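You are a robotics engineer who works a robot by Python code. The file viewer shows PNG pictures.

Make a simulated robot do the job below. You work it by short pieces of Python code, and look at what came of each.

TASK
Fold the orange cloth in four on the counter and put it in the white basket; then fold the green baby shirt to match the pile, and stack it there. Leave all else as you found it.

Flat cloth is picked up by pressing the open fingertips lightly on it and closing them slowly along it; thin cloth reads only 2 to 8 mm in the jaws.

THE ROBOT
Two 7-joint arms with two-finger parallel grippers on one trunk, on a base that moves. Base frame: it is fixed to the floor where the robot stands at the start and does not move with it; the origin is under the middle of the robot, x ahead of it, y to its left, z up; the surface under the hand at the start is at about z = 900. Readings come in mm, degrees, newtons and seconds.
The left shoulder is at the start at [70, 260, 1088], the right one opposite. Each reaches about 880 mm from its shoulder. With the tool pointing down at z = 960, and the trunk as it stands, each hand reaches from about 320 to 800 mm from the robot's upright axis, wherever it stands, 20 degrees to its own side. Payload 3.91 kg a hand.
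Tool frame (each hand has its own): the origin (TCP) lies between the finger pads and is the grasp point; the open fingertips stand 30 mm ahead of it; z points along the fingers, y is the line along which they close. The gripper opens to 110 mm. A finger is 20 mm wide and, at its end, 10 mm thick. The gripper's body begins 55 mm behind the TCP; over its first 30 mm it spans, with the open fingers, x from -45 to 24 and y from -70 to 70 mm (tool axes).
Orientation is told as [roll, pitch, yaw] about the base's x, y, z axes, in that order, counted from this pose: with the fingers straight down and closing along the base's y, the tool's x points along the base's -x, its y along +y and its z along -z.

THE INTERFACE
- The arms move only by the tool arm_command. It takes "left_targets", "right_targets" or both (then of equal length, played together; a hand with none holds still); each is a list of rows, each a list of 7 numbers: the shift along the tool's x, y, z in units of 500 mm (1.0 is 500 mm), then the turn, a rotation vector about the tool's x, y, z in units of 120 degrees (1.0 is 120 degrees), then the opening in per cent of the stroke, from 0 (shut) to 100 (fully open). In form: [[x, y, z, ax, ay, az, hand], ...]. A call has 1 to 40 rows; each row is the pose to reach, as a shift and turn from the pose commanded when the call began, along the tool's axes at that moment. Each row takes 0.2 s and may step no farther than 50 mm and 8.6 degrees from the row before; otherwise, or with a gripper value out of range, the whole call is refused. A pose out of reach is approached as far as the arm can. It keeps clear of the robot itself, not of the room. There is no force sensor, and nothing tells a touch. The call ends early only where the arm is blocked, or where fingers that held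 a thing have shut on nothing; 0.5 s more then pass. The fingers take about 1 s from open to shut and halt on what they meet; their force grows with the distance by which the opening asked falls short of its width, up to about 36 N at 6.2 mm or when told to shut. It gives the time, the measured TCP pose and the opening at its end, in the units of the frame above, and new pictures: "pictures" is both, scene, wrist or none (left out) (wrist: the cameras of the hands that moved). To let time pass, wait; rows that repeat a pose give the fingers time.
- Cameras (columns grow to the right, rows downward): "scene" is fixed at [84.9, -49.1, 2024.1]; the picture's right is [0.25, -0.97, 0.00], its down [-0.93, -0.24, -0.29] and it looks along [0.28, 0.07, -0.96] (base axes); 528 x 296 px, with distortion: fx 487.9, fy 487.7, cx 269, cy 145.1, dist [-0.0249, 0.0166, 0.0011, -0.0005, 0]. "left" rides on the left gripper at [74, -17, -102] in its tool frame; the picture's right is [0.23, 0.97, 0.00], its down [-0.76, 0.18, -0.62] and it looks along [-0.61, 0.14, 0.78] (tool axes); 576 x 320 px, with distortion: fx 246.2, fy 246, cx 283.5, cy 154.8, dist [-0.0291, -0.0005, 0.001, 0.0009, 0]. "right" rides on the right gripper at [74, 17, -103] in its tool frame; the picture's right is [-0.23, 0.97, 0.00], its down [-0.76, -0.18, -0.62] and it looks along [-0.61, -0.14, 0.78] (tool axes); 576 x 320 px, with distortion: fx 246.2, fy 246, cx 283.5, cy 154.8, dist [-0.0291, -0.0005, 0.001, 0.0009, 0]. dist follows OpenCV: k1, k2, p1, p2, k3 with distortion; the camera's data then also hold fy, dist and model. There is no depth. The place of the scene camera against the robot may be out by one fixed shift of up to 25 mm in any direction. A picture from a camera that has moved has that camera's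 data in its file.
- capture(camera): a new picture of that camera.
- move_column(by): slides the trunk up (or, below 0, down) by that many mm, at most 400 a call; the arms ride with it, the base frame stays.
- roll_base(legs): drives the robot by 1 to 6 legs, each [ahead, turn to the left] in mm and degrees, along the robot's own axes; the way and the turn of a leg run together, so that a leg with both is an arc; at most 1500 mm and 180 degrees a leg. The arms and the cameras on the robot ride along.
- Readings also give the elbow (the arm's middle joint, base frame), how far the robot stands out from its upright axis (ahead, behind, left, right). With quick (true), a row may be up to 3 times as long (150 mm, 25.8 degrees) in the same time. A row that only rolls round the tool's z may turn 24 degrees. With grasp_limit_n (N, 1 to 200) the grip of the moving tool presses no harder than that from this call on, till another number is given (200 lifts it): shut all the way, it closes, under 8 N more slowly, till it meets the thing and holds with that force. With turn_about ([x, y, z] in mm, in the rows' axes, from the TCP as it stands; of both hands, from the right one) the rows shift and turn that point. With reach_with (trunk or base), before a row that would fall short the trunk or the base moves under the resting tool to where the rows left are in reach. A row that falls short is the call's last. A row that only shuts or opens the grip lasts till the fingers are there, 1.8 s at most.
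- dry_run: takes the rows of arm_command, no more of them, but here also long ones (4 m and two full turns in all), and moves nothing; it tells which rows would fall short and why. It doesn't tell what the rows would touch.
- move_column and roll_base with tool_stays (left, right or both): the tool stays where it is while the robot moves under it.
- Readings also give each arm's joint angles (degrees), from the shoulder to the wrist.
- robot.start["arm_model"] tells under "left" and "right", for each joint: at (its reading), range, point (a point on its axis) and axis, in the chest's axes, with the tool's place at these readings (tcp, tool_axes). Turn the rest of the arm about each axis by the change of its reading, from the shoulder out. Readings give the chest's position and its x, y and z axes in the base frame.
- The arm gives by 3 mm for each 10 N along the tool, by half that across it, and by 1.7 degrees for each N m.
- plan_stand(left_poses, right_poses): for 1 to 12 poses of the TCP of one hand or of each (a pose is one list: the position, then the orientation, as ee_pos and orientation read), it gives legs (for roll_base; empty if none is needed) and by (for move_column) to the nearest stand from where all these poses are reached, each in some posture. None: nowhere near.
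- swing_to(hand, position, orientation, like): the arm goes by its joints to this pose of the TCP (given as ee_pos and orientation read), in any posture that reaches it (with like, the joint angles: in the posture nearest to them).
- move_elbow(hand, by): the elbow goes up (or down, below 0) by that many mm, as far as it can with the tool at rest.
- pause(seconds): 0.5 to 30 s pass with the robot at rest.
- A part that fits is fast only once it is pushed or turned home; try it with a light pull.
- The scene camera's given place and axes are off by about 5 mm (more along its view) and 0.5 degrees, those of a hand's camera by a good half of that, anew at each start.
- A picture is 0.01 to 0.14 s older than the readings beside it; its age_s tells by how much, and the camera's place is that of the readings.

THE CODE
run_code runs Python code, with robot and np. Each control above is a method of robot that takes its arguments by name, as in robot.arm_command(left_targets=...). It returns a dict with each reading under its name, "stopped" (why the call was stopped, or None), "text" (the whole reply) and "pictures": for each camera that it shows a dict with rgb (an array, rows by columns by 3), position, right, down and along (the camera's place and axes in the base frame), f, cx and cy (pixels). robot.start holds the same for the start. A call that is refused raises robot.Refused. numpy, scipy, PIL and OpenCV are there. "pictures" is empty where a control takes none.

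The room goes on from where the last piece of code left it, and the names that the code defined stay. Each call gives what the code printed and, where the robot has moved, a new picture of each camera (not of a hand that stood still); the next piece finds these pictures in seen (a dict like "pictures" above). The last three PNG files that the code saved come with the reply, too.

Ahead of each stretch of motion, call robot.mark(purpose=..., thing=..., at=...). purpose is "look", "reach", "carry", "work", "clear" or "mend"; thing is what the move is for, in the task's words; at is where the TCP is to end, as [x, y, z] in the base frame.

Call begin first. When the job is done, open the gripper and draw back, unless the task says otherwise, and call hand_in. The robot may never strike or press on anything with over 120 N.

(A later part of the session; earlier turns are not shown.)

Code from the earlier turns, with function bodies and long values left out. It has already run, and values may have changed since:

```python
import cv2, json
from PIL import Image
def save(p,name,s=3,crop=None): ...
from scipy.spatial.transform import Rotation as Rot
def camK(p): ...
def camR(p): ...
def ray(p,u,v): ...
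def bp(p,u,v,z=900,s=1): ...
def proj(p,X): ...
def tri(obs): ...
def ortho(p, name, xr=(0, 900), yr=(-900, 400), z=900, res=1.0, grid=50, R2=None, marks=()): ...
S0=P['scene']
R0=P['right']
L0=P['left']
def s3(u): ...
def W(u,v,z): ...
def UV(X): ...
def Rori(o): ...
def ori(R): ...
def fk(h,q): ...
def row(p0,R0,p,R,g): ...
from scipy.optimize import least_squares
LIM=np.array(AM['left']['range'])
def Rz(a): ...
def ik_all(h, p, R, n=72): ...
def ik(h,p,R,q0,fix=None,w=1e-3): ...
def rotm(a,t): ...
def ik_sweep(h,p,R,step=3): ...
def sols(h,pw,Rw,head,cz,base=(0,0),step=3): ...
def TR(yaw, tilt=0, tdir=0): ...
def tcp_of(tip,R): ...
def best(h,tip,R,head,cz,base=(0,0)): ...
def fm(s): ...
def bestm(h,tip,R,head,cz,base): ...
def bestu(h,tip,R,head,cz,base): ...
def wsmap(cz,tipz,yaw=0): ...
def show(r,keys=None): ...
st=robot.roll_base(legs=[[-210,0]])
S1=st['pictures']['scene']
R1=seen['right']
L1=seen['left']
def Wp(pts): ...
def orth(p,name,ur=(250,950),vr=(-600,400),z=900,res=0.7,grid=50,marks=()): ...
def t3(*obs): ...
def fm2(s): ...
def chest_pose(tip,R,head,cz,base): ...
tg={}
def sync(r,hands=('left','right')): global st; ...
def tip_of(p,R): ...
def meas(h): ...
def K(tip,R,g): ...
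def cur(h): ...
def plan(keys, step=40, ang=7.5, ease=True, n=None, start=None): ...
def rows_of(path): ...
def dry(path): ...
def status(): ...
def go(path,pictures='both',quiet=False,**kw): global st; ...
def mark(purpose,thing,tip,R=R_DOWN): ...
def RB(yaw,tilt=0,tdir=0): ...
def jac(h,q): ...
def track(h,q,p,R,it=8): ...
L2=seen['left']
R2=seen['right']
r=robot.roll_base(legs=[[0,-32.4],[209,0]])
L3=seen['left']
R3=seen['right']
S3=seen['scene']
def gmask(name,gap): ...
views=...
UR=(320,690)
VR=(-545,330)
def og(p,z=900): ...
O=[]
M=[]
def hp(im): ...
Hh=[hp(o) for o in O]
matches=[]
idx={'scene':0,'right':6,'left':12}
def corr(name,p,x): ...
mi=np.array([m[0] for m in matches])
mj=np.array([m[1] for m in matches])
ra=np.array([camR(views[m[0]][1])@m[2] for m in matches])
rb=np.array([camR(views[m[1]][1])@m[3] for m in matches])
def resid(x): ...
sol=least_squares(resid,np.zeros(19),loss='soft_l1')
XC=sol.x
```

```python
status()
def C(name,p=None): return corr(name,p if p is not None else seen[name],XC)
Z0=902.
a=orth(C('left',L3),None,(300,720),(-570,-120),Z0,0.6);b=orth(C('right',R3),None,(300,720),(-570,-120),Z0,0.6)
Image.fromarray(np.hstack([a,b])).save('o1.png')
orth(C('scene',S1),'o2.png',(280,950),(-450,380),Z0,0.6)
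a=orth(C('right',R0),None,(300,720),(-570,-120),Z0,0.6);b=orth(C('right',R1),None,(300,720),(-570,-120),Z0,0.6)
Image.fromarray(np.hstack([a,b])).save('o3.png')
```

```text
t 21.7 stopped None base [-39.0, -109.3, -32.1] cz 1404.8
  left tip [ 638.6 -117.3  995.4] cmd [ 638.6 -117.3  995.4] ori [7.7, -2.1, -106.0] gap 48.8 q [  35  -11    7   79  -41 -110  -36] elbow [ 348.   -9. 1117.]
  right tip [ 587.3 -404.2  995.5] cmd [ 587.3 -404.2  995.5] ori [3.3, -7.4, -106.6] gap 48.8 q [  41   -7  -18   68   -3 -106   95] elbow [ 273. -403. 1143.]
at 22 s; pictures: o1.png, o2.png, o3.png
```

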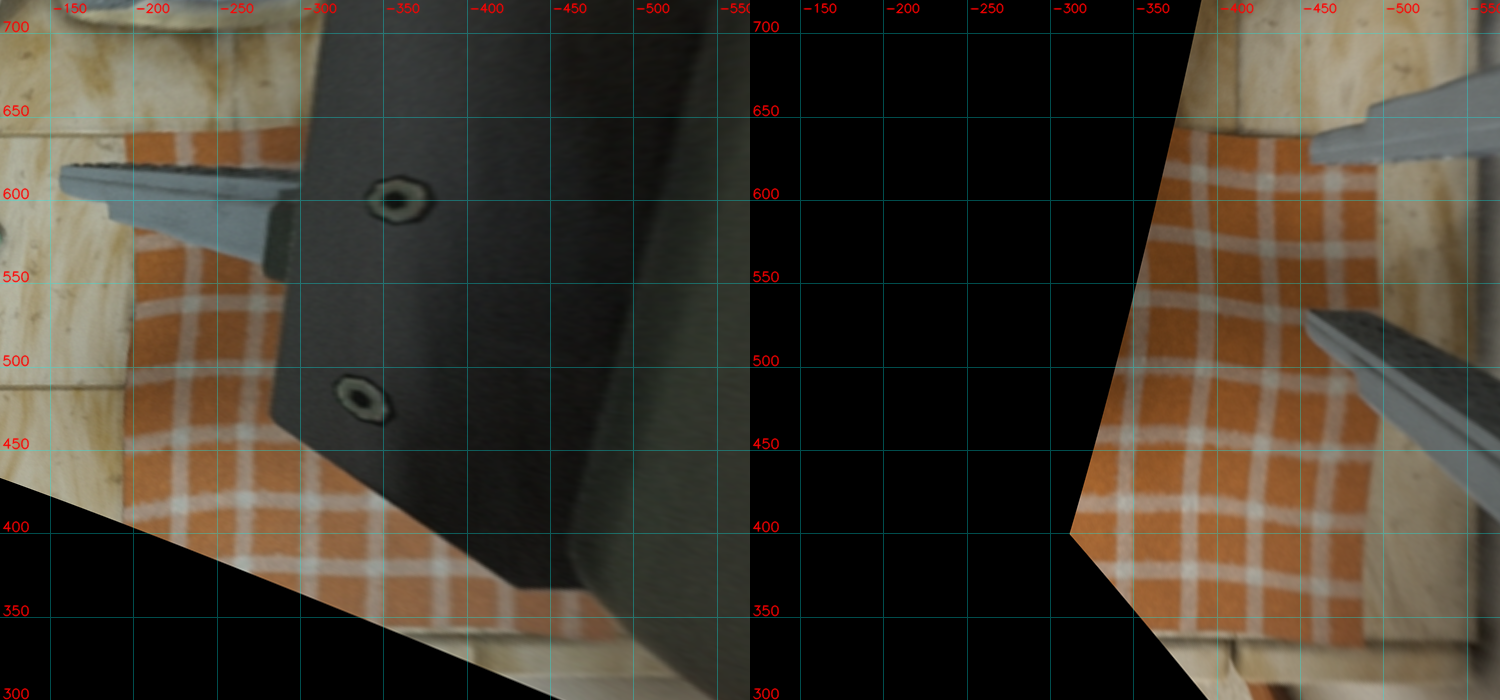

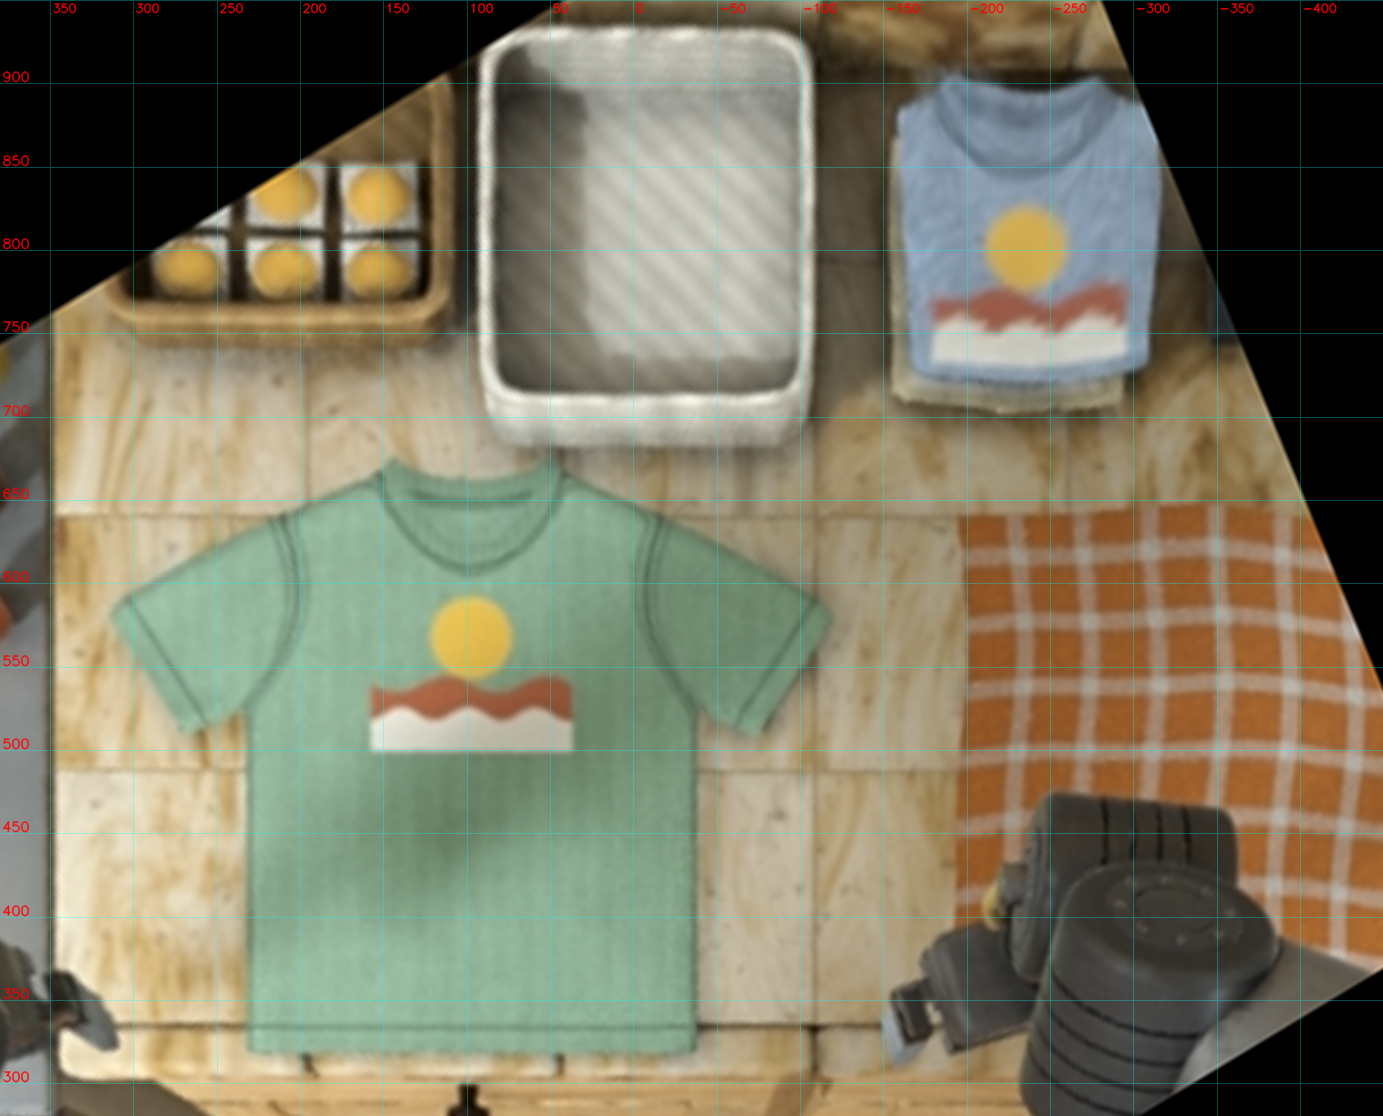

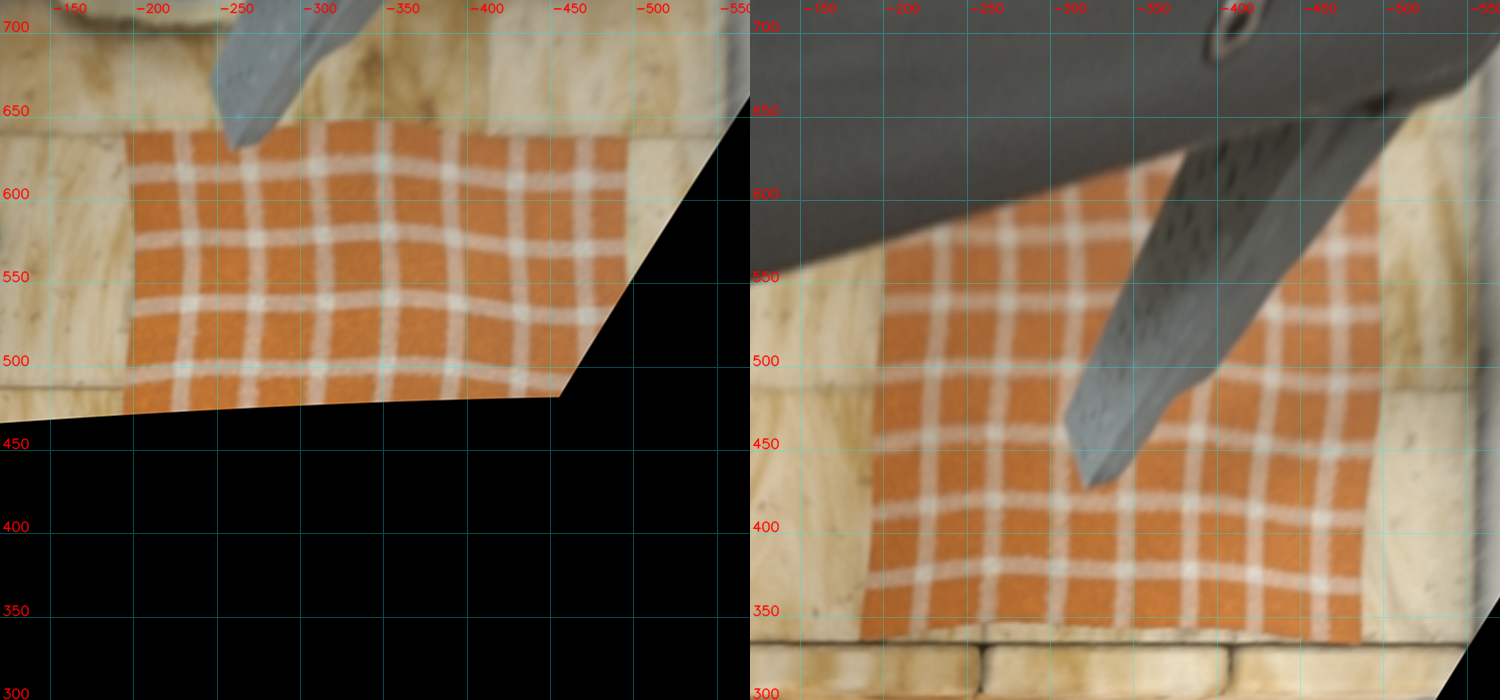

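```python
RR=TR(-90,5,-90);RL=TR(-90)
keys={'right':[K((606,-462,935),RR,37),K((608,-466,912),RR,37),K((608,-466,901),RR,37)],'left':[K((613,-218,935),RL,37),K((611,-223,912),RL,37),K((611,-223,900.5),RL,37)]}
path=plan(keys,step=[35,15,6]);dry(path)
mark('reach','orange cloth',(608,-466,901),RR)
go(path);
```

```text
dry 9 rows: every row is in reach
t 24.2 stopped None base [-39.0, -109.2, -32.1] cz 1404.8
  left tip [ 611.1 -223.2  901.8] cmd [ 611.  -223.   900.5] ori [0.1, -0.1, -106.8] gap 39.9 q [ 43 -11 -12  45 -30 -89 -28] elbow [ 378.  -33. 1156.]
  right tip [ 608.8 -466.2  902.3] cmd [ 608. -466.  901.] ori [0.2, -5.0, -106.9] gap 38.9 q [ 50  -5 -11  35  -3 -84  89] elbow [ 305. -426. 1184.]
at 24 s; pictures: scene, right, left
```

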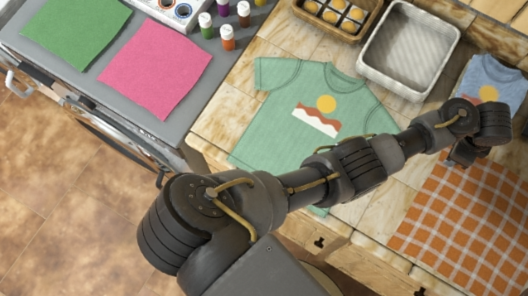

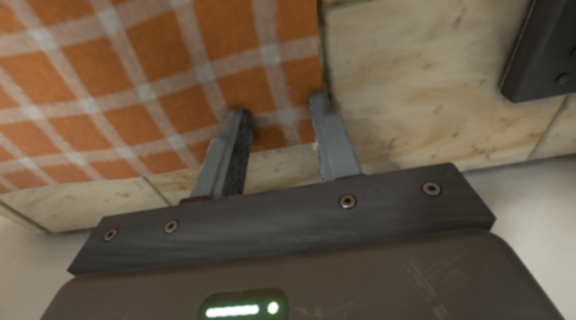

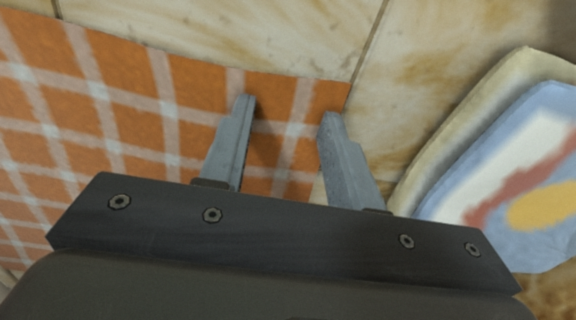

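```python
def pinch_path(hs,dz=-0.7,n=7,hold=2):
    out={}
    for h in hs:
        t,R,g=cur(h);t=t+np.array([0,0,dz])
        out[h]=[K(t,R,g*(1-(i+1)/n)) for i in range(n)]+[K(t,R,0)]*hold
    return out
mark('work','orange cloth',(608,-466,901),RR)
go(pinch_path(('left','right'),hold=1));
save(seen['left'] if False else st['pictures']['left'],'l.png',3,crop=(130,20,450,230));save(st['pictures']['right'],'r.png',3,crop=(130,20,450,230))
```

```text
t 29.5 stopped None base [-39.0, -109.2, -32.1] cz 1404.8
  left tip [ 612.  -223.2  901.9] cmd [ 611.  -223.   899.8] ori [0.1, -0.2, -106.8] gap 2.3 q [ 43 -11 -12  45 -30 -89 -28] elbow [ 379.  -33. 1156.]
  right tip [ 609.  -465.8  902.3] cmd [ 608.  -466.   900.3] ori [-0.1, -5.1, -107.0] gap 2.3 q [ 50  -5 -12  34  -2 -84  89] elbow [ 307. -425. 1186.]
at 30 s; pictures: scene, right, left, l.png, r.png
```

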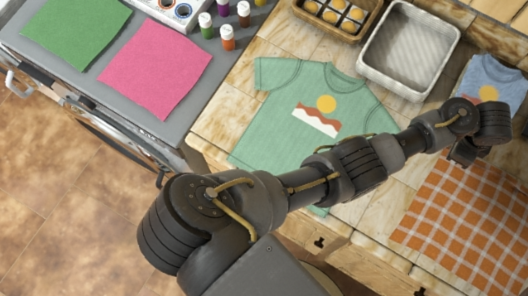

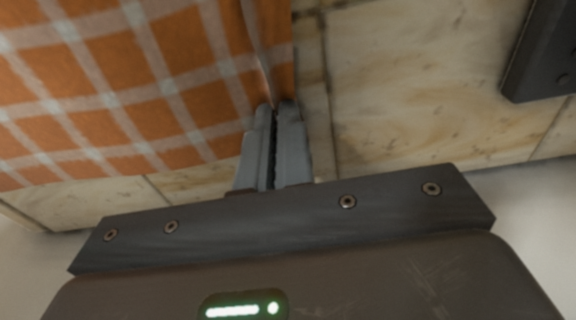

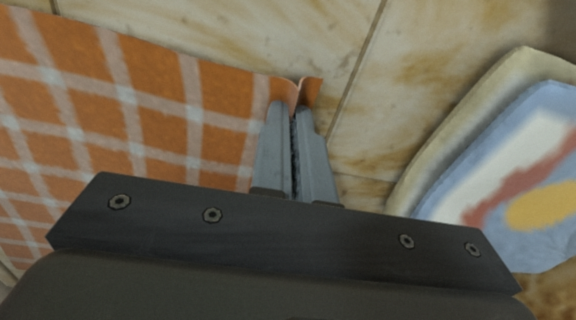

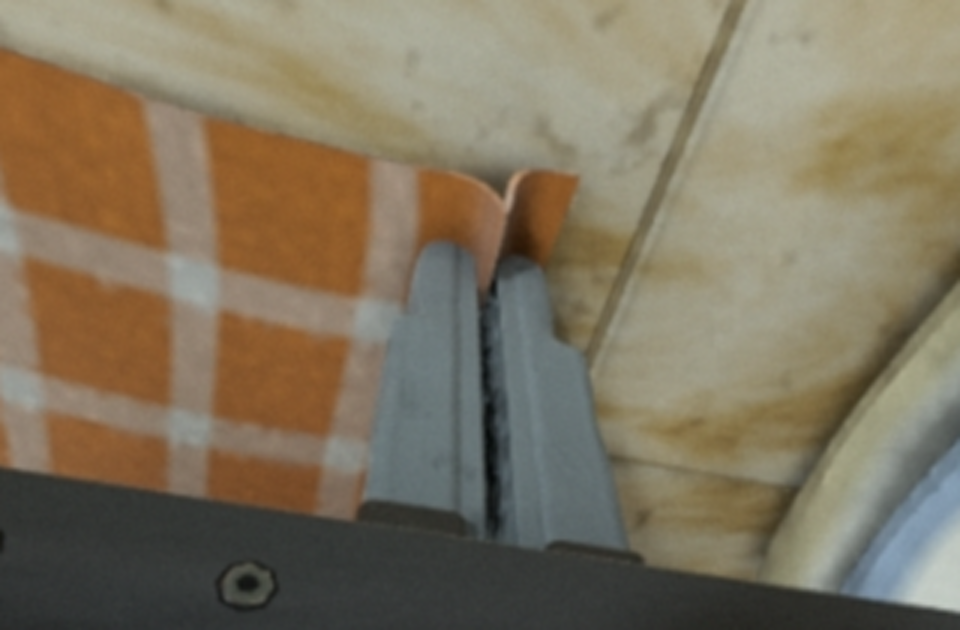

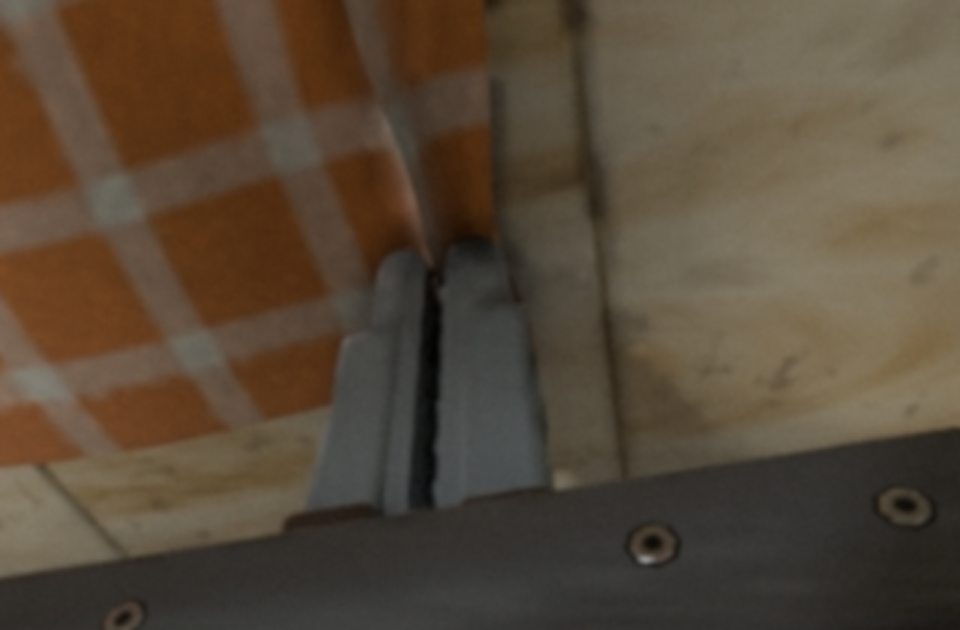

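```python
a=orth(C('scene'),None,(300,680),(-570,-150),Z0,0.6);b=orth(C('right'),None,(300,680),(-570,-150),Z0,0.6)
Image.fromarray(np.hstack([a,b])).save('o1.png')
def emu(path):
    c=np.array(st['chest position']);Rb=np.array(st['chest axes']).T
    for h in path:
        q=np.array(st[h+'_joint angles']);worst=[]
        for k in path[h]:
            p=Rb.T@(tcp_of(k[0],k[1])-c);q=track(h,q,p,Rb.T@k[1],it=12);t,_,pts,_=fk(h,q)
            worst.append(np.r_[UV(Rb@pts[3]+c),UV(Rb@pts[5]+c),np.linalg.norm(t-p),np.min(np.r_[q-LIM[:,0],LIM[:,1]-q]),q])
        w=np.array(worst);print(h,'elbow v min',w[:,1].min().round(),'z min',w[:,2].min().round(),'wrist v min',w[:,4].min().round(),'u,z max',w[:,3].max().round(),w[:,5].max().round(),'err',w[:,6].max().round(1),'margin',w[:,7].min().round(),'q end',w[-1,8:].round())
def fold1(ueL,ueR,vL,vR):
    kr=[K((600,-465,925),TR(-90,9,-35),0),K((555,-463,965),TR(-90,18,-18),0),K((495,-460,978),TR(-90,26,-12),0),K((435,vR-1,955),TR(-90,30,-10),0),K((ueR,vR,915),TR(-90,32,-10),0)]
    kl=[K((603,-222,925),TR(-90,7,-20),0),K((558,-220,965),TR(-90,19,-25),0),K((498,-218,978),TR(-90,28,-28),0),K((438,vL-1,955),TR(-90,31,-27),0),K((ueL,vL,917),TR(-90,32,-25),0)]
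    return plan({'right':kr,'left':kl},step=20)
path=fold1(402,398,-214,-456);dry(path);emu(path)
```

```text
dry 15 rows: every row is in reach
right elbow v min -427.0 z min 1025.0 wrist v min -446.0 u,z max 598.0 1178.0 err 0.0 margin 18.0 q end [ -6.   2.  -5. 116.  -5. -78.  85.]
left elbow v min -28.0 z min 1043.0 wrist v min -220.0 u,z max 602.0 1176.0 err 0.0 margin 12.0 q end [ 23.  13. -64. 110. -38. -90.  29.]
at 30 s; pictures: scene, o1.png
```

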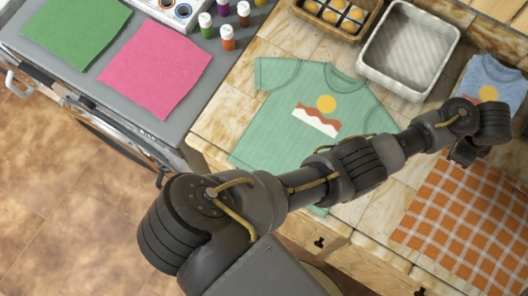

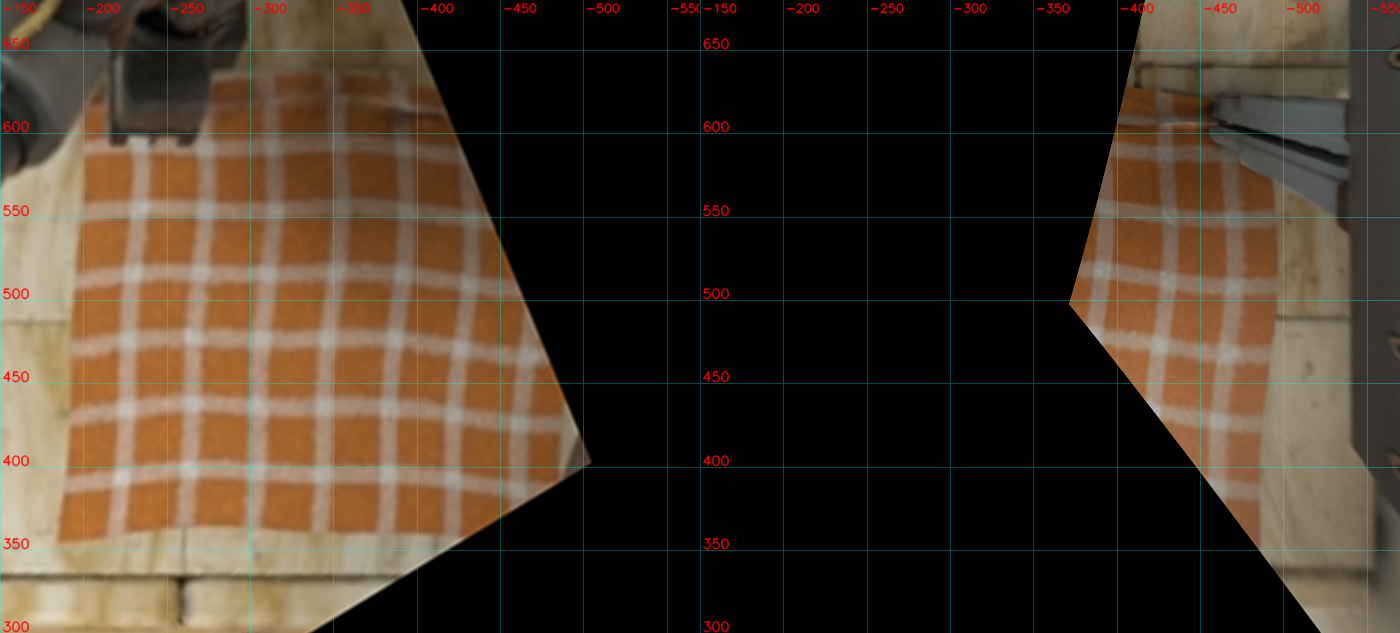

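```python
path=fold1(406,404,-214,-455)
mark('work','orange cloth',(404,-455,915),TR(-90,32,-10))
go(path);
def look(ur=(300,620),vr=(-540,-130),res=0.8,cams=('scene','left','right'),z=None,name='o1.png',src=None):
    ims=[]
    for c in cams:
        p=robot.capture(camera=c)['pictures'][c] if src is None else src[c]
        LAST[c]=p
        ims.append(orth(C(c,p),None,ur,vr,Z0 if z is None else z,res))
    Image.fromarray(np.hstack(ims)).save(name)
LAST={}
look()
```

```text
t 32.9 stopped None base [-39.0, -109.2, -32.1] cz 1404.9
  left tip [ 406.8 -214.5  916.5] cmd [ 406. -214.  917.] ori [29.3, -13.0, -110.4] gap 2.3 q [ 23  13 -64 110 -36 -89  27] elbow [ 302.  132. 1065.]
  right tip [ 404.3 -455.3  914.9] cmd [ 404. -455.  915.] ori [31.4, -5.3, -108.5] gap 2.3 q [ -5   2  -6 116  -5 -78  86] elbow [  -9. -396. 1026.]
at 33 s; pictures: scene, right, left, o1.png
```

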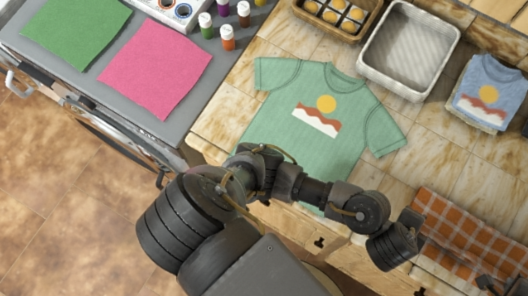

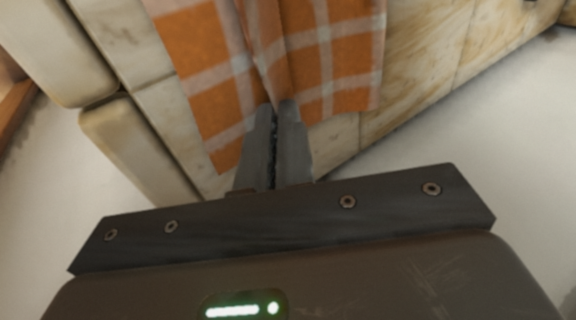

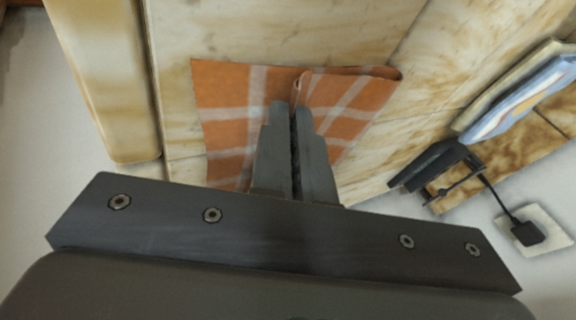

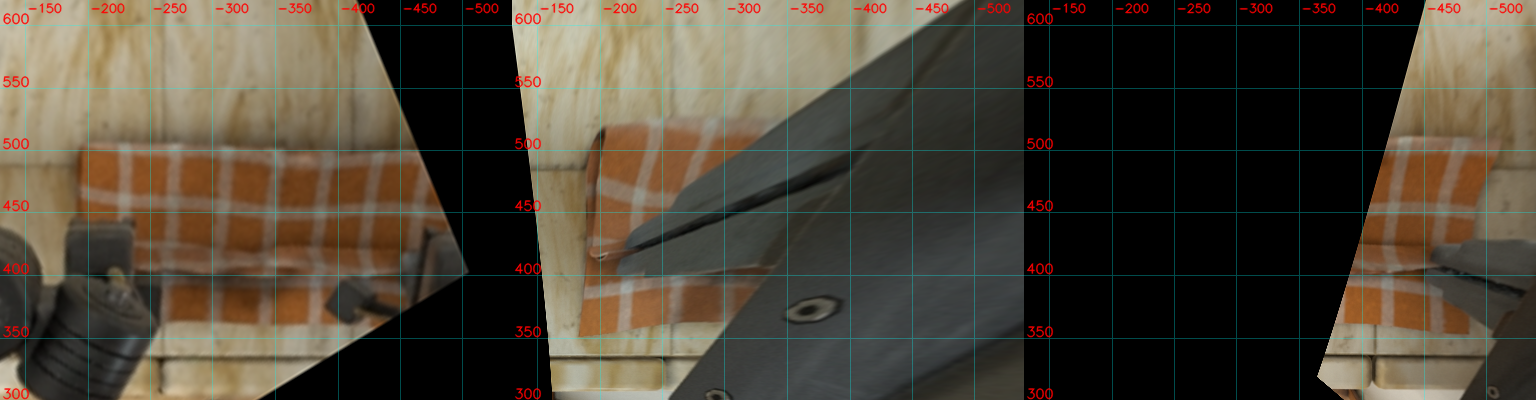

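```python
path=plan({'right':[K((396,-455,918),TR(-90,26,-10),24)],'left':[K((398,-214,920),TR(-90,26,-25),24)]},n=3)
mark('clear','orange cloth',(345,-455,930),TR(-90,26,-10))
go(path);
save(st['pictures']['left'],'l.png',3,crop=(130,20,450,230));save(st['pictures']['right'],'r.png',3,crop=(130,0,450,210))
```

```text
t 34.0 stopped None base [-39.0, -109.2, -32.1] cz 1404.9
  left tip [ 398.5 -214.5  919.4] cmd [ 398. -214.  920.] ori [23.8, -10.9, -109.4] gap 26.7 q [ 13   6 -48 110 -38 -94  11] elbow [ 238.  107. 1040.]
  right tip [ 395.9 -456.   917.9] cmd [ 396. -455.  918.] ori [25.8, -4.4, -107.9] gap 27.1 q [ -3   0  -3 116  -6 -86  84] elbow [   8. -385. 1025.]
at 34 s; pictures: scene, right, left, l.png, r.png
```

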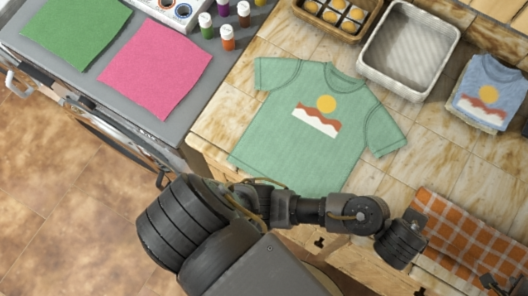

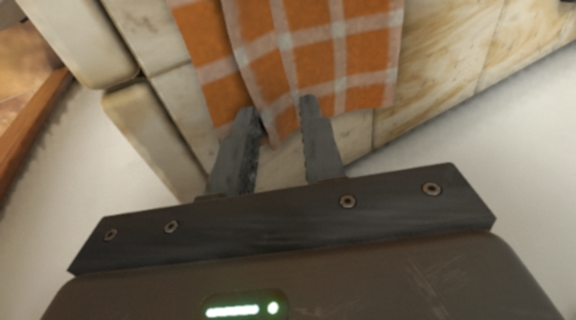

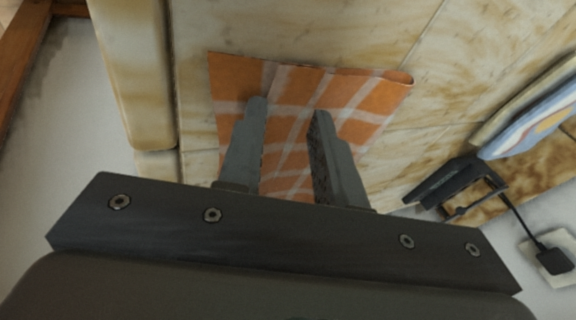

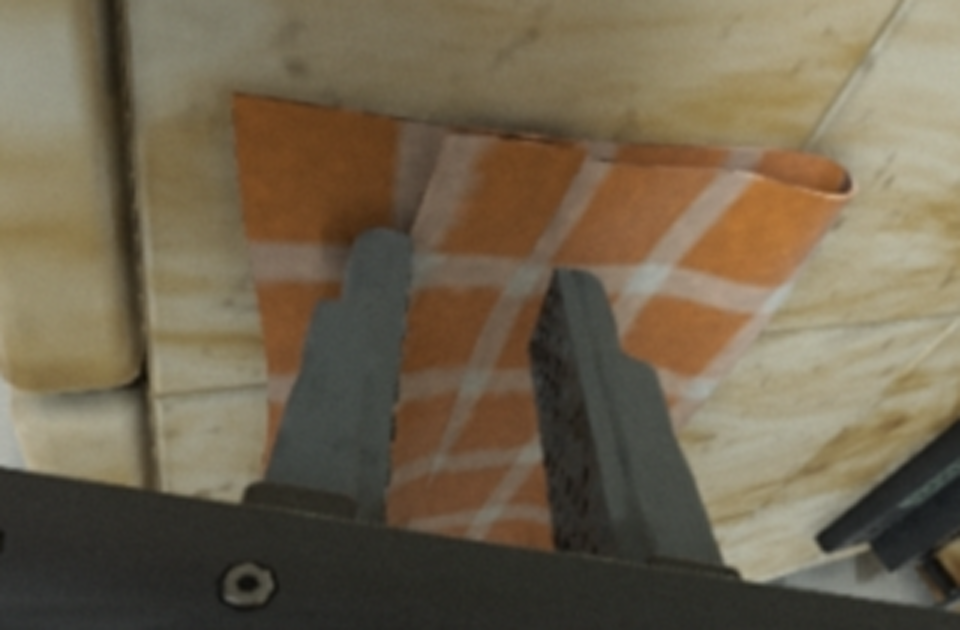

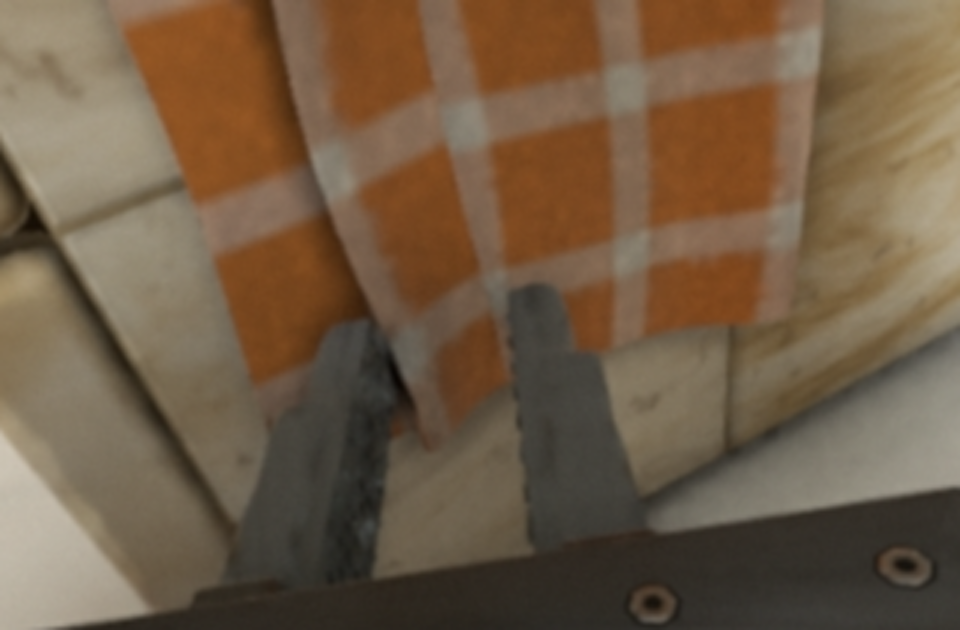

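```python
RL_park=TR(-80,25,-40)
keys={'right':[K((366,-453,922),TR(-90,24,-10),30),K((358,-448,950),TR(-75,20,-10),37),K((395,-445,965),TR(-35,16,-10),37),K((425,-450,950),TR(0,10,-5),37)],
      'left':[K((368,-214,924),TR(-90,24,-25),30),K((360,-200,952),TR(-90,26,-30),37),K((400,-130,980),TR(-85,26,-35),37),K((450,-50,985),RL_park,37)]}
path=plan(keys,step=[18,25,35,35]);dry(path);emu(path)
# preview of the second fold from there
def fold2(v0,ve,u0=428,ue=428):
    return [K((u0,v0+8,925),TR(0,5,0),0),K((u0,v0+50,962),TR(0,14,-10),0),K(((u0+ue)/2,(v0+ve)/2,974),TR(0,17,-10),0),K((ue,ve-40,955),TR(0,13,-10),0),K((ue,ve,915),TR(0,5,0),0)]
full={'right':path['right']+plan({'right':[K((428,-457,901),TR(0),37)]+fold2(-457,-238)},step=20,start={'right':path['right'][-1]})['right']}
emu(full);dry({'right':full['right'][:40]})
```

```text
dry 16 rows: right hand would fall short: row 13, 14, 15, 16 (row 13: the arm would meet the robot's body; short by 8.0 mm and 8.0 degrees; another posture of the arm reaches the last pose; with reach_with the robot looks for a place from which the rows are in reach)
right elbow v min -381.0 z min 1025.0 wrist v min -447.0 u,z max 387.0 1177.0 err 0.0 margin 5.0 q end [  12.   -9.    7.  107.  -23. -110.    0.]
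left elbow v min 38.0 z min 1026.0 wrist v min -175.0 u,z max 379.0 1184.0 err 0.0 margin 10.0 q end [  -6.  -13.    1.  131.   -1. -103.  -69.]
right elbow v min -383.0 z min 1025.0 wrist v min -457.0 u,z max 423.0 1185.0 err 0.0 margin 5.0 q end [  12.  -13.  -24.   94.  -25. -107.   35.]
dry 34 rows: right hand would fall short: row 13, 14, 15, 16, 17, 18, 19, 20, 21, 22, 23, 24, 25, 26, 32, 33, 34 (row 13: the arm would meet the robot's body; short by 8.0 mm and 8.0 degrees; the last pose is in reach with the trunk moved by -100.0 mm; with reach_with the robot looks for a place from which the rows are in reach)
at 34 s; pictures: scene
```

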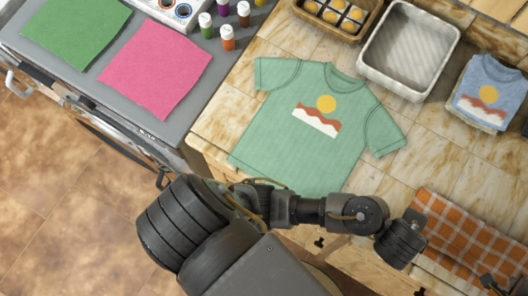

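```python
def fold2(v0,ve,t0,u0=428,ue=428,ta=16):
    return [K((u0,v0+8,925),TR(0,t0+ta*.4,0),0),K((u0,v0+50,958),TR(0,t0+ta*.85,-3),0),K(((u0+ue)/2,(v0+ve)/2,968),TR(0,t0+ta,-3),0),K((ue,ve-40,950),TR(0,t0+ta*.7,-3),0),K((ue,ve,915),TR(0,t0+2,0),0)]
for t0,ta in ((8,14),(11,14),(14,12)):
    keys={'right':[K((366,-453,922),TR(-90,24,-10),30),K((360,-448,948),TR(-75,25,-10),37),K((395,-448,955),TR(-35,25,-5),37),K((425,-455,935),TR(0,t0+9,0),37)]}
    p1=plan(keys,step=[18,25,35,35])
    p2=plan({'right':[K((428,-457,901),TR(0,t0,0),37)]+fold2(-457,-238,t0,ta=ta)},step=25,start={'right':p1['right'][-1]})
    full={'right':p1['right']+p2['right']};print(t0,len(p1['right']));emu(full);dry(full)
```

```text
8 16
right elbow v min -381.0 z min 1025.0 wrist v min -457.0 u,z max 393.0 1172.0 err 0.0 margin 11.0 q end [  11.  -10.  -27.   97.  -27. -103.   39.]
dry 30 rows: right hand would fall short: row 18, 19, 20, 21, 22 (row 18: the arm would meet the robot's body; short by 3.0 mm and 1.0 degrees; another posture of the arm reaches the last pose; with reach_with the robot looks for a place from which the rows are in reach)
11 16
right elbow v min -381.0 z min 1025.0 wrist v min -457.0 u,z max 382.0 1167.0 err 0.0 margin 11.0 q end [  11.   -8.  -29.   99.  -27. -101.   41.]
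dry 30 rows: every row is in reach
14 16
right elbow v min -381.0 z min 1025.0 wrist v min -457.0 u,z max 371.0 1166.0 err 0.0 margin 11.0 q end [ 10.  -5. -32. 101. -27. -98.  44.]
dry 30 rows: right hand would fall short: row 30 (row 30: the arm would meet the other arm; short by 4.0 mm and 0.0 degrees; the last pose is in reach with the trunk moved by -150.0 mm; with reach_with the robot looks for a place from which the rows are in reach)
at 34 s; pictures: scene
```

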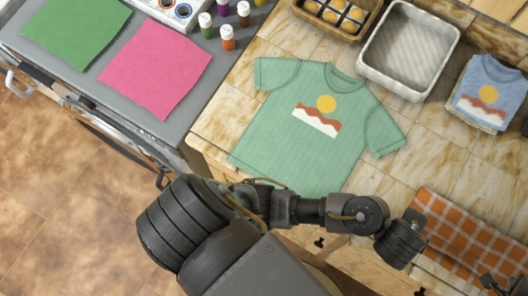

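```python
keys={'right':[K((366,-453,922),TR(-90,24,-10),30),K((360,-448,948),TR(-75,25,-10),37),K((395,-448,955),TR(-35,25,-5),37),K((425,-455,935),TR(0,20,0),37)],
      'left':[K((368,-214,924),TR(-90,24,-25),30),K((362,-200,952),TR(-90,26,-30),37),K((410,-120,975),TR(-88,26,-35),37),K((480,-50,975),TR(-88,22,-35),37)]}
path=plan(keys,step=[18,25,35,35]);dry(path)
mark('reach','orange cloth',(425,-455,935),TR(0,20,0))
go(path);look(res=0.7,ur=(300,560))
```

```text
dry 16 rows: every row is in reach
t 37.5 stopped None base [-39.1, -109.2, -32.1] cz 1405.1
  left tip [480.3 -51.1 975. ] cmd [480. -50. 975.] ori [17.9, -13.1, -107.3] gap 40.9 q [  -1  -10    0  125   -5 -104  -70] elbow [ 144.   49. 1032.]
  right tip [ 425.5 -455.   934.2] cmd [ 425. -455.  935.] ori [0.0, -20.2, -17.0] gap 40.9 q [  6 -10   9 111 -18 -97  -7] elbow [  81. -347. 1037.]
at 37 s; pictures: scene, right, left, o1.png
```

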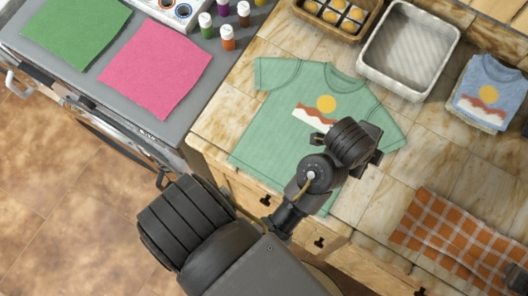

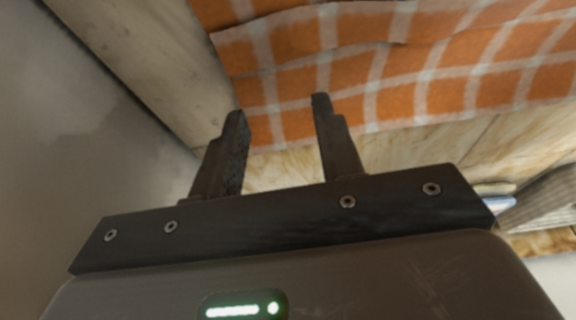

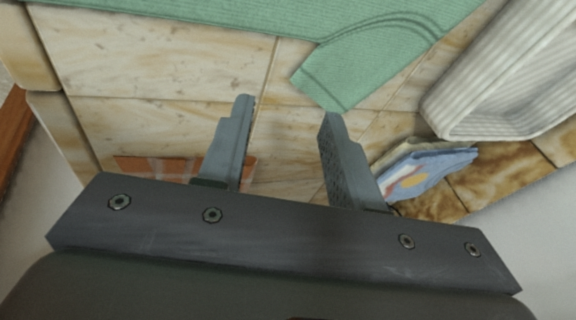

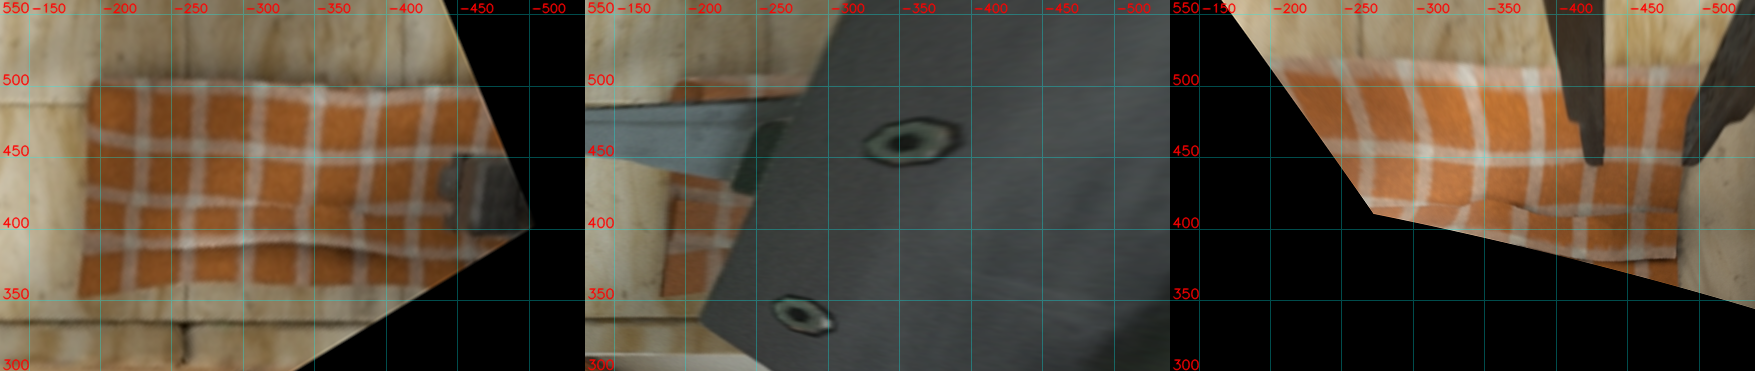

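```python
save(LAST['right'],'r.png',4,crop=(150,0,576,200))
save(LAST['scene'],'s.png',8,crop=(375,170,528,296))
save(LAST['left'],'l.png',8,crop=(100,140,270,200))
```

```text
at 37 s; pictures: r.png, s.png, l.png
```

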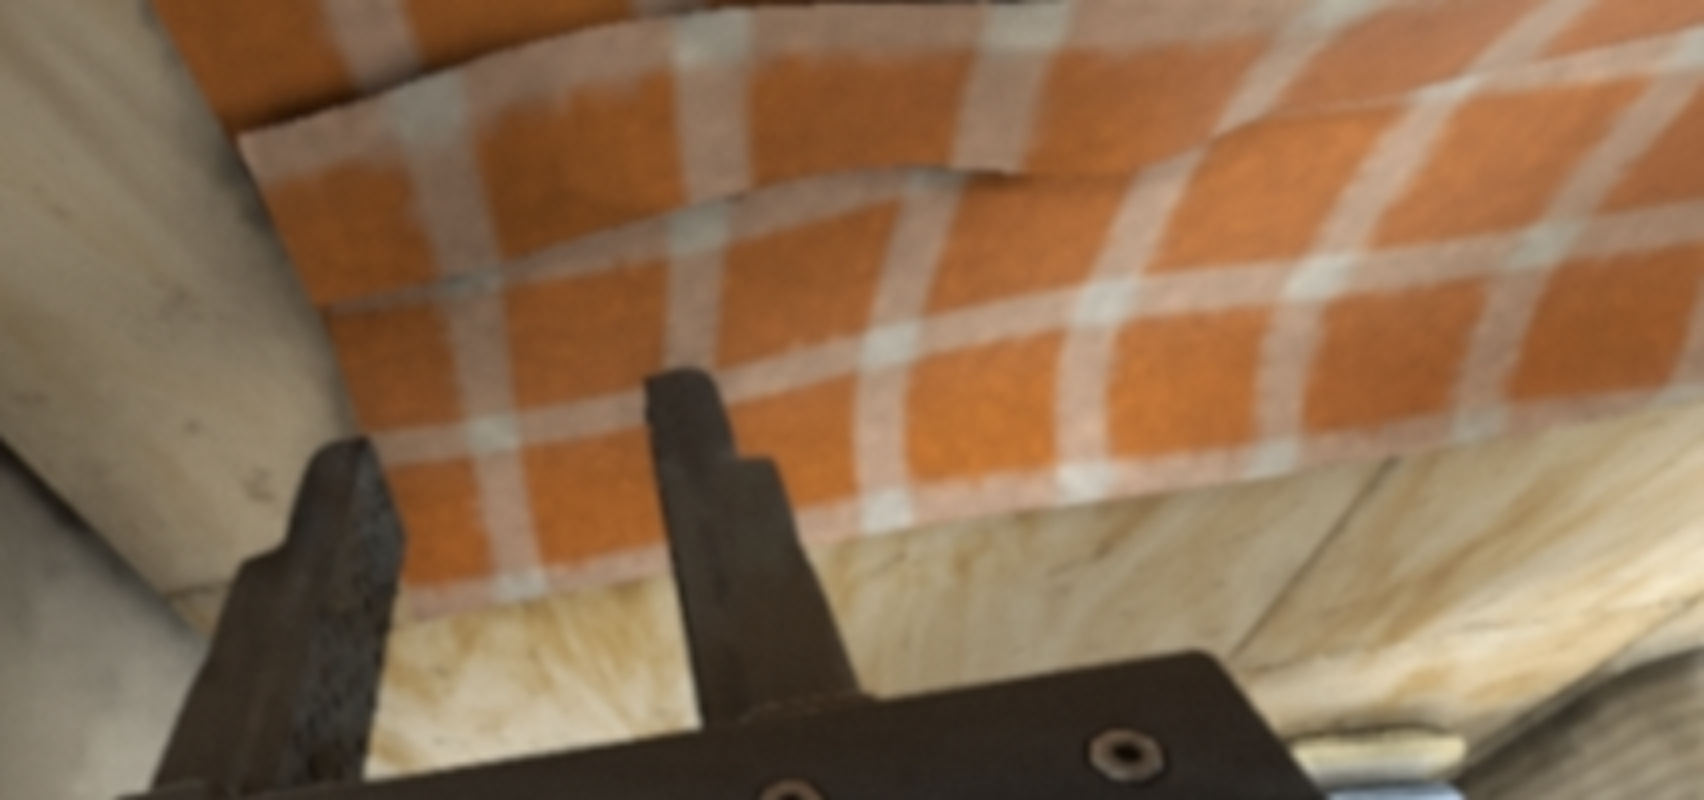

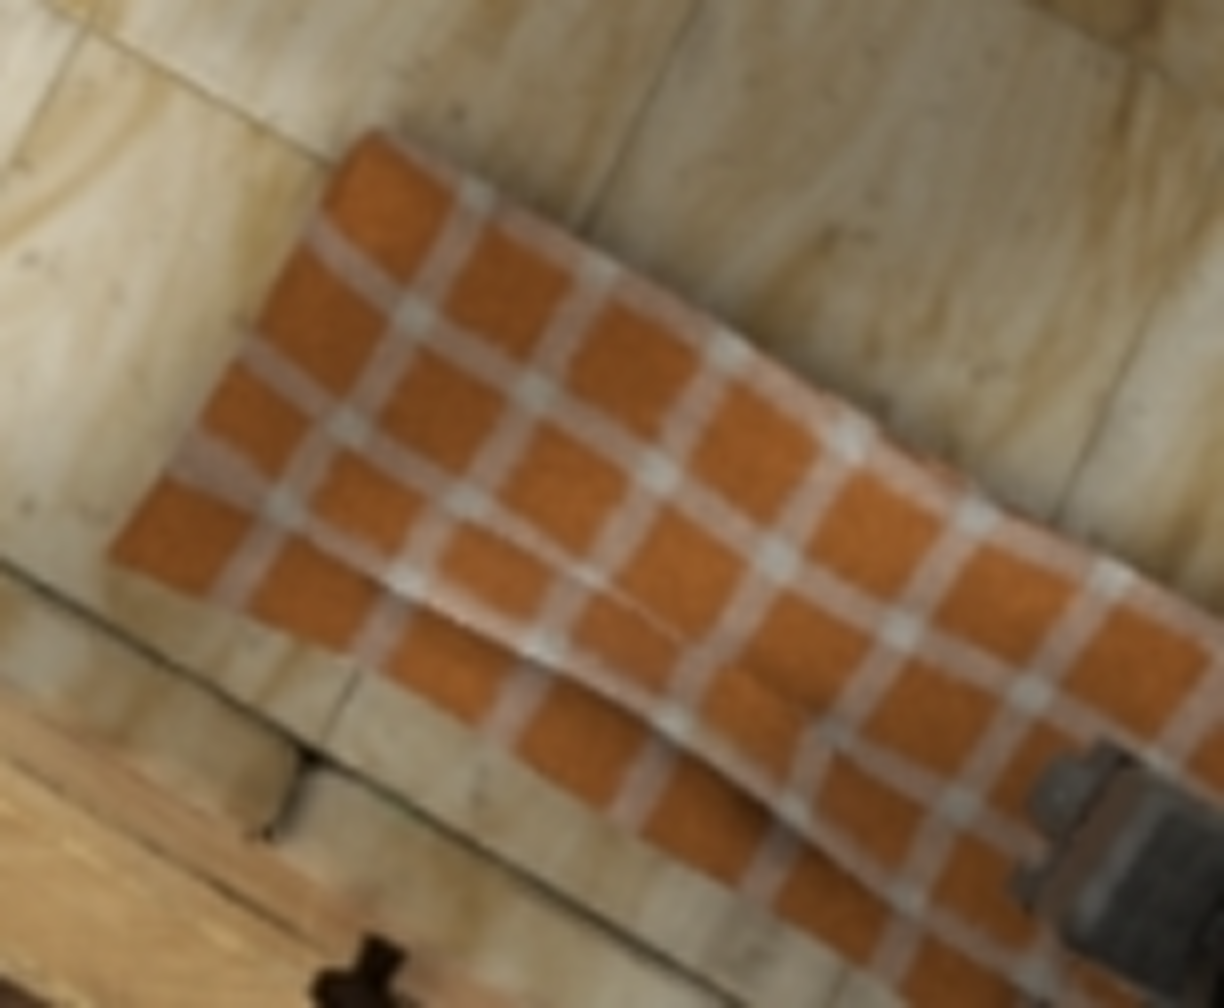

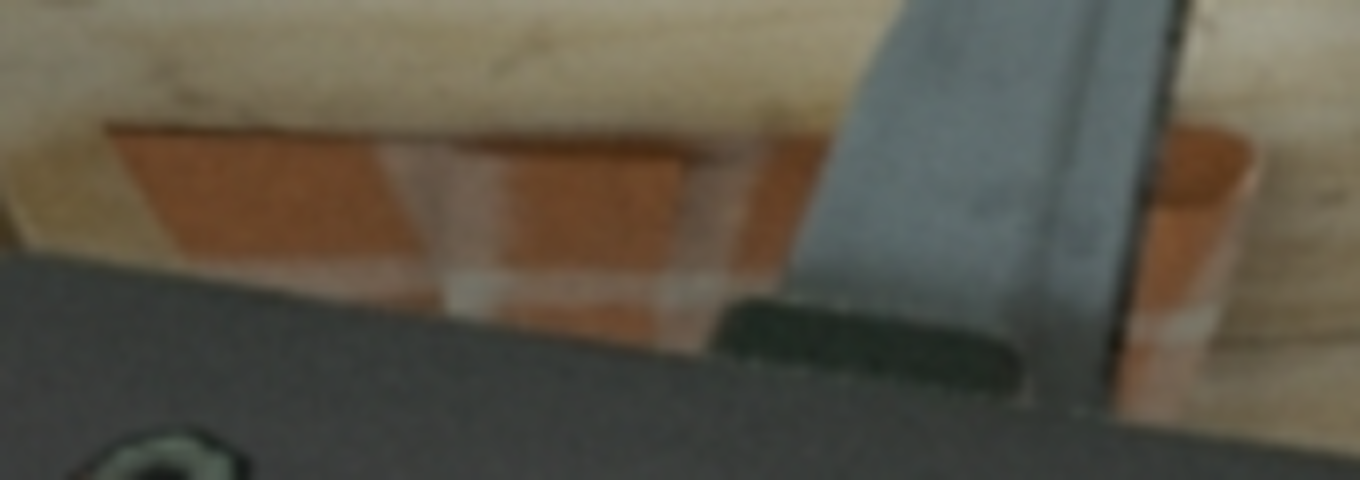

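```python
cr=C('right',LAST['right']);cl=C('left',LAST['left']);cs=C('scene',LAST['scene'])
def bpc(p,x,y,crop,s,z): return UV(bp(p,(x+.5)/s-.5+crop[0],(y+.5)/s-.5+crop[1],z))
print('R edge',[bpc(cr,x,y,(150,0),4,905) for x,y in ((320,305),(480,278),(700,205),(950,168),(1230,130))])
print('R crease',[bpc(cr,x,y,(150,0),4,907) for x,y in ((238,135),(430,75),(700,15))])
print('L edge',bpc(cl,685,165,(100,140),8,905),bpc(cl,665,290,(100,140),8,905),'crease',bpc(cl,385,160,(100,140),8,905),'corner',bpc(cl,107,127,(100,140),8,902))
print('S',[bpc(cs,x,y,(375,170),8,905) for x,y in ((245,345),(350,420),(590,572),(175,470),(280,520),(110,552))])
def spread_keys(edge,v,lean,g,dz=0,zc=902.):
    ang=np.degrees(1.3/(g+10))
    R=TR(0,ang,180)@TR(0).T@TR(-90,lean,-90)
    return K((edge+15-g/2,v,zc+dz),R,g/1.1)
for lean in (0,6,10):
    keys={'right':[K((418,-452,935),TR(-50,14,-10),20),K((414,-456,920),TR(-90,4,-70),11),spread_keys(406,-458,3,12)],
          'left':[K((440,-150,950),TR(-90,18,-45),20),K((424,-210,920),TR(-90,lean+3,-70),11),spread_keys(414,-214,lean,12)]}
    p1=plan(keys,step=[35,30,8])
    p2={'right':[spread_keys(406,-458,3,g) for g in (24,36,48,60,72)],'left':[spread_keys(414,-214,lean,g) for g in (24,36,48,60,72)]}
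    full={h:p1[h]+p2[h] for h in p1};print(lean);emu(full);dry(full)
```

```text
R edge [array([ 408.9, -482.9,  905. ]), array([ 411. , -456.1,  905. ]), array([ 406.8, -419.8,  905. ]), array([ 410.3, -381.7,  905. ]), array([ 414.4, -339.4,  905. ])]
R crease [array([ 376.6, -481.3,  907. ]), array([ 375.5, -453.5,  907. ]), array([ 376.7, -417.9,  907. ])]
L edge [ 420.5 -191.3  905. ] [ 417.2 -223.5  905. ] crease [ 383.6 -187.7  905. ] corner [ 352.9 -182.9  902. ]
S [array([ 425.7, -190.8,  905. ]), array([ 422. , -226.2,  905. ]), array([ 418.7, -303.5,  905. ]), array([ 383.3, -189.8,  905. ]), array([ 386.2, -221.8,  905. ]), array([ 353.1, -184.6,  905. ])]
0
right elbow v min -432.0 z min 1033.0 wrist v min -453.0 u,z max 428.0 1149.0 err 0.0 margin 3.0 q end [  11.    4.  -13.  102.    8. -112.   79.]
left elbow v min -6.0 z min 1031.0 wrist v min -214.0 u,z max 436.0 1178.0 err 0.0 margin 4.0 q end [  10.  -11.  -30.   96.  -11. -111.  -33.]
dry 21 rows: every row is in reach
6
right elbow v min -432.0 z min 1033.0 wrist v min -453.0 u,z max 428.0 1149.0 err 0.0 margin 3.0 q end [  11.    4.  -13.  102.    8. -112.   79.]
left elbow v min -7.0 z min 1031.0 wrist v min -191.0 u,z max 436.0 1178.0 err 0.0 margin 7.0 q end [   6.  -12.  -25.   99.  -10. -107.  -39.]
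dry 21 rows: every row is in reach
10
right elbow v min -432.0 z min 1033.0 wrist v min -453.0 u,z max 428.0 1149.0 err 0.0 margin 3.0 q end [  11.    4.  -13.  102.    8. -112.   79.]
left elbow v min -11.0 z min 1031.0 wrist v min -176.0 u,z max 436.0 1178.0 err 0.0 margin 7.0 q end [   4.  -13.  -22.  101.  -10. -105.  -43.]
dry 21 rows: every row is in reach
at 37 s; pictures: scene
```

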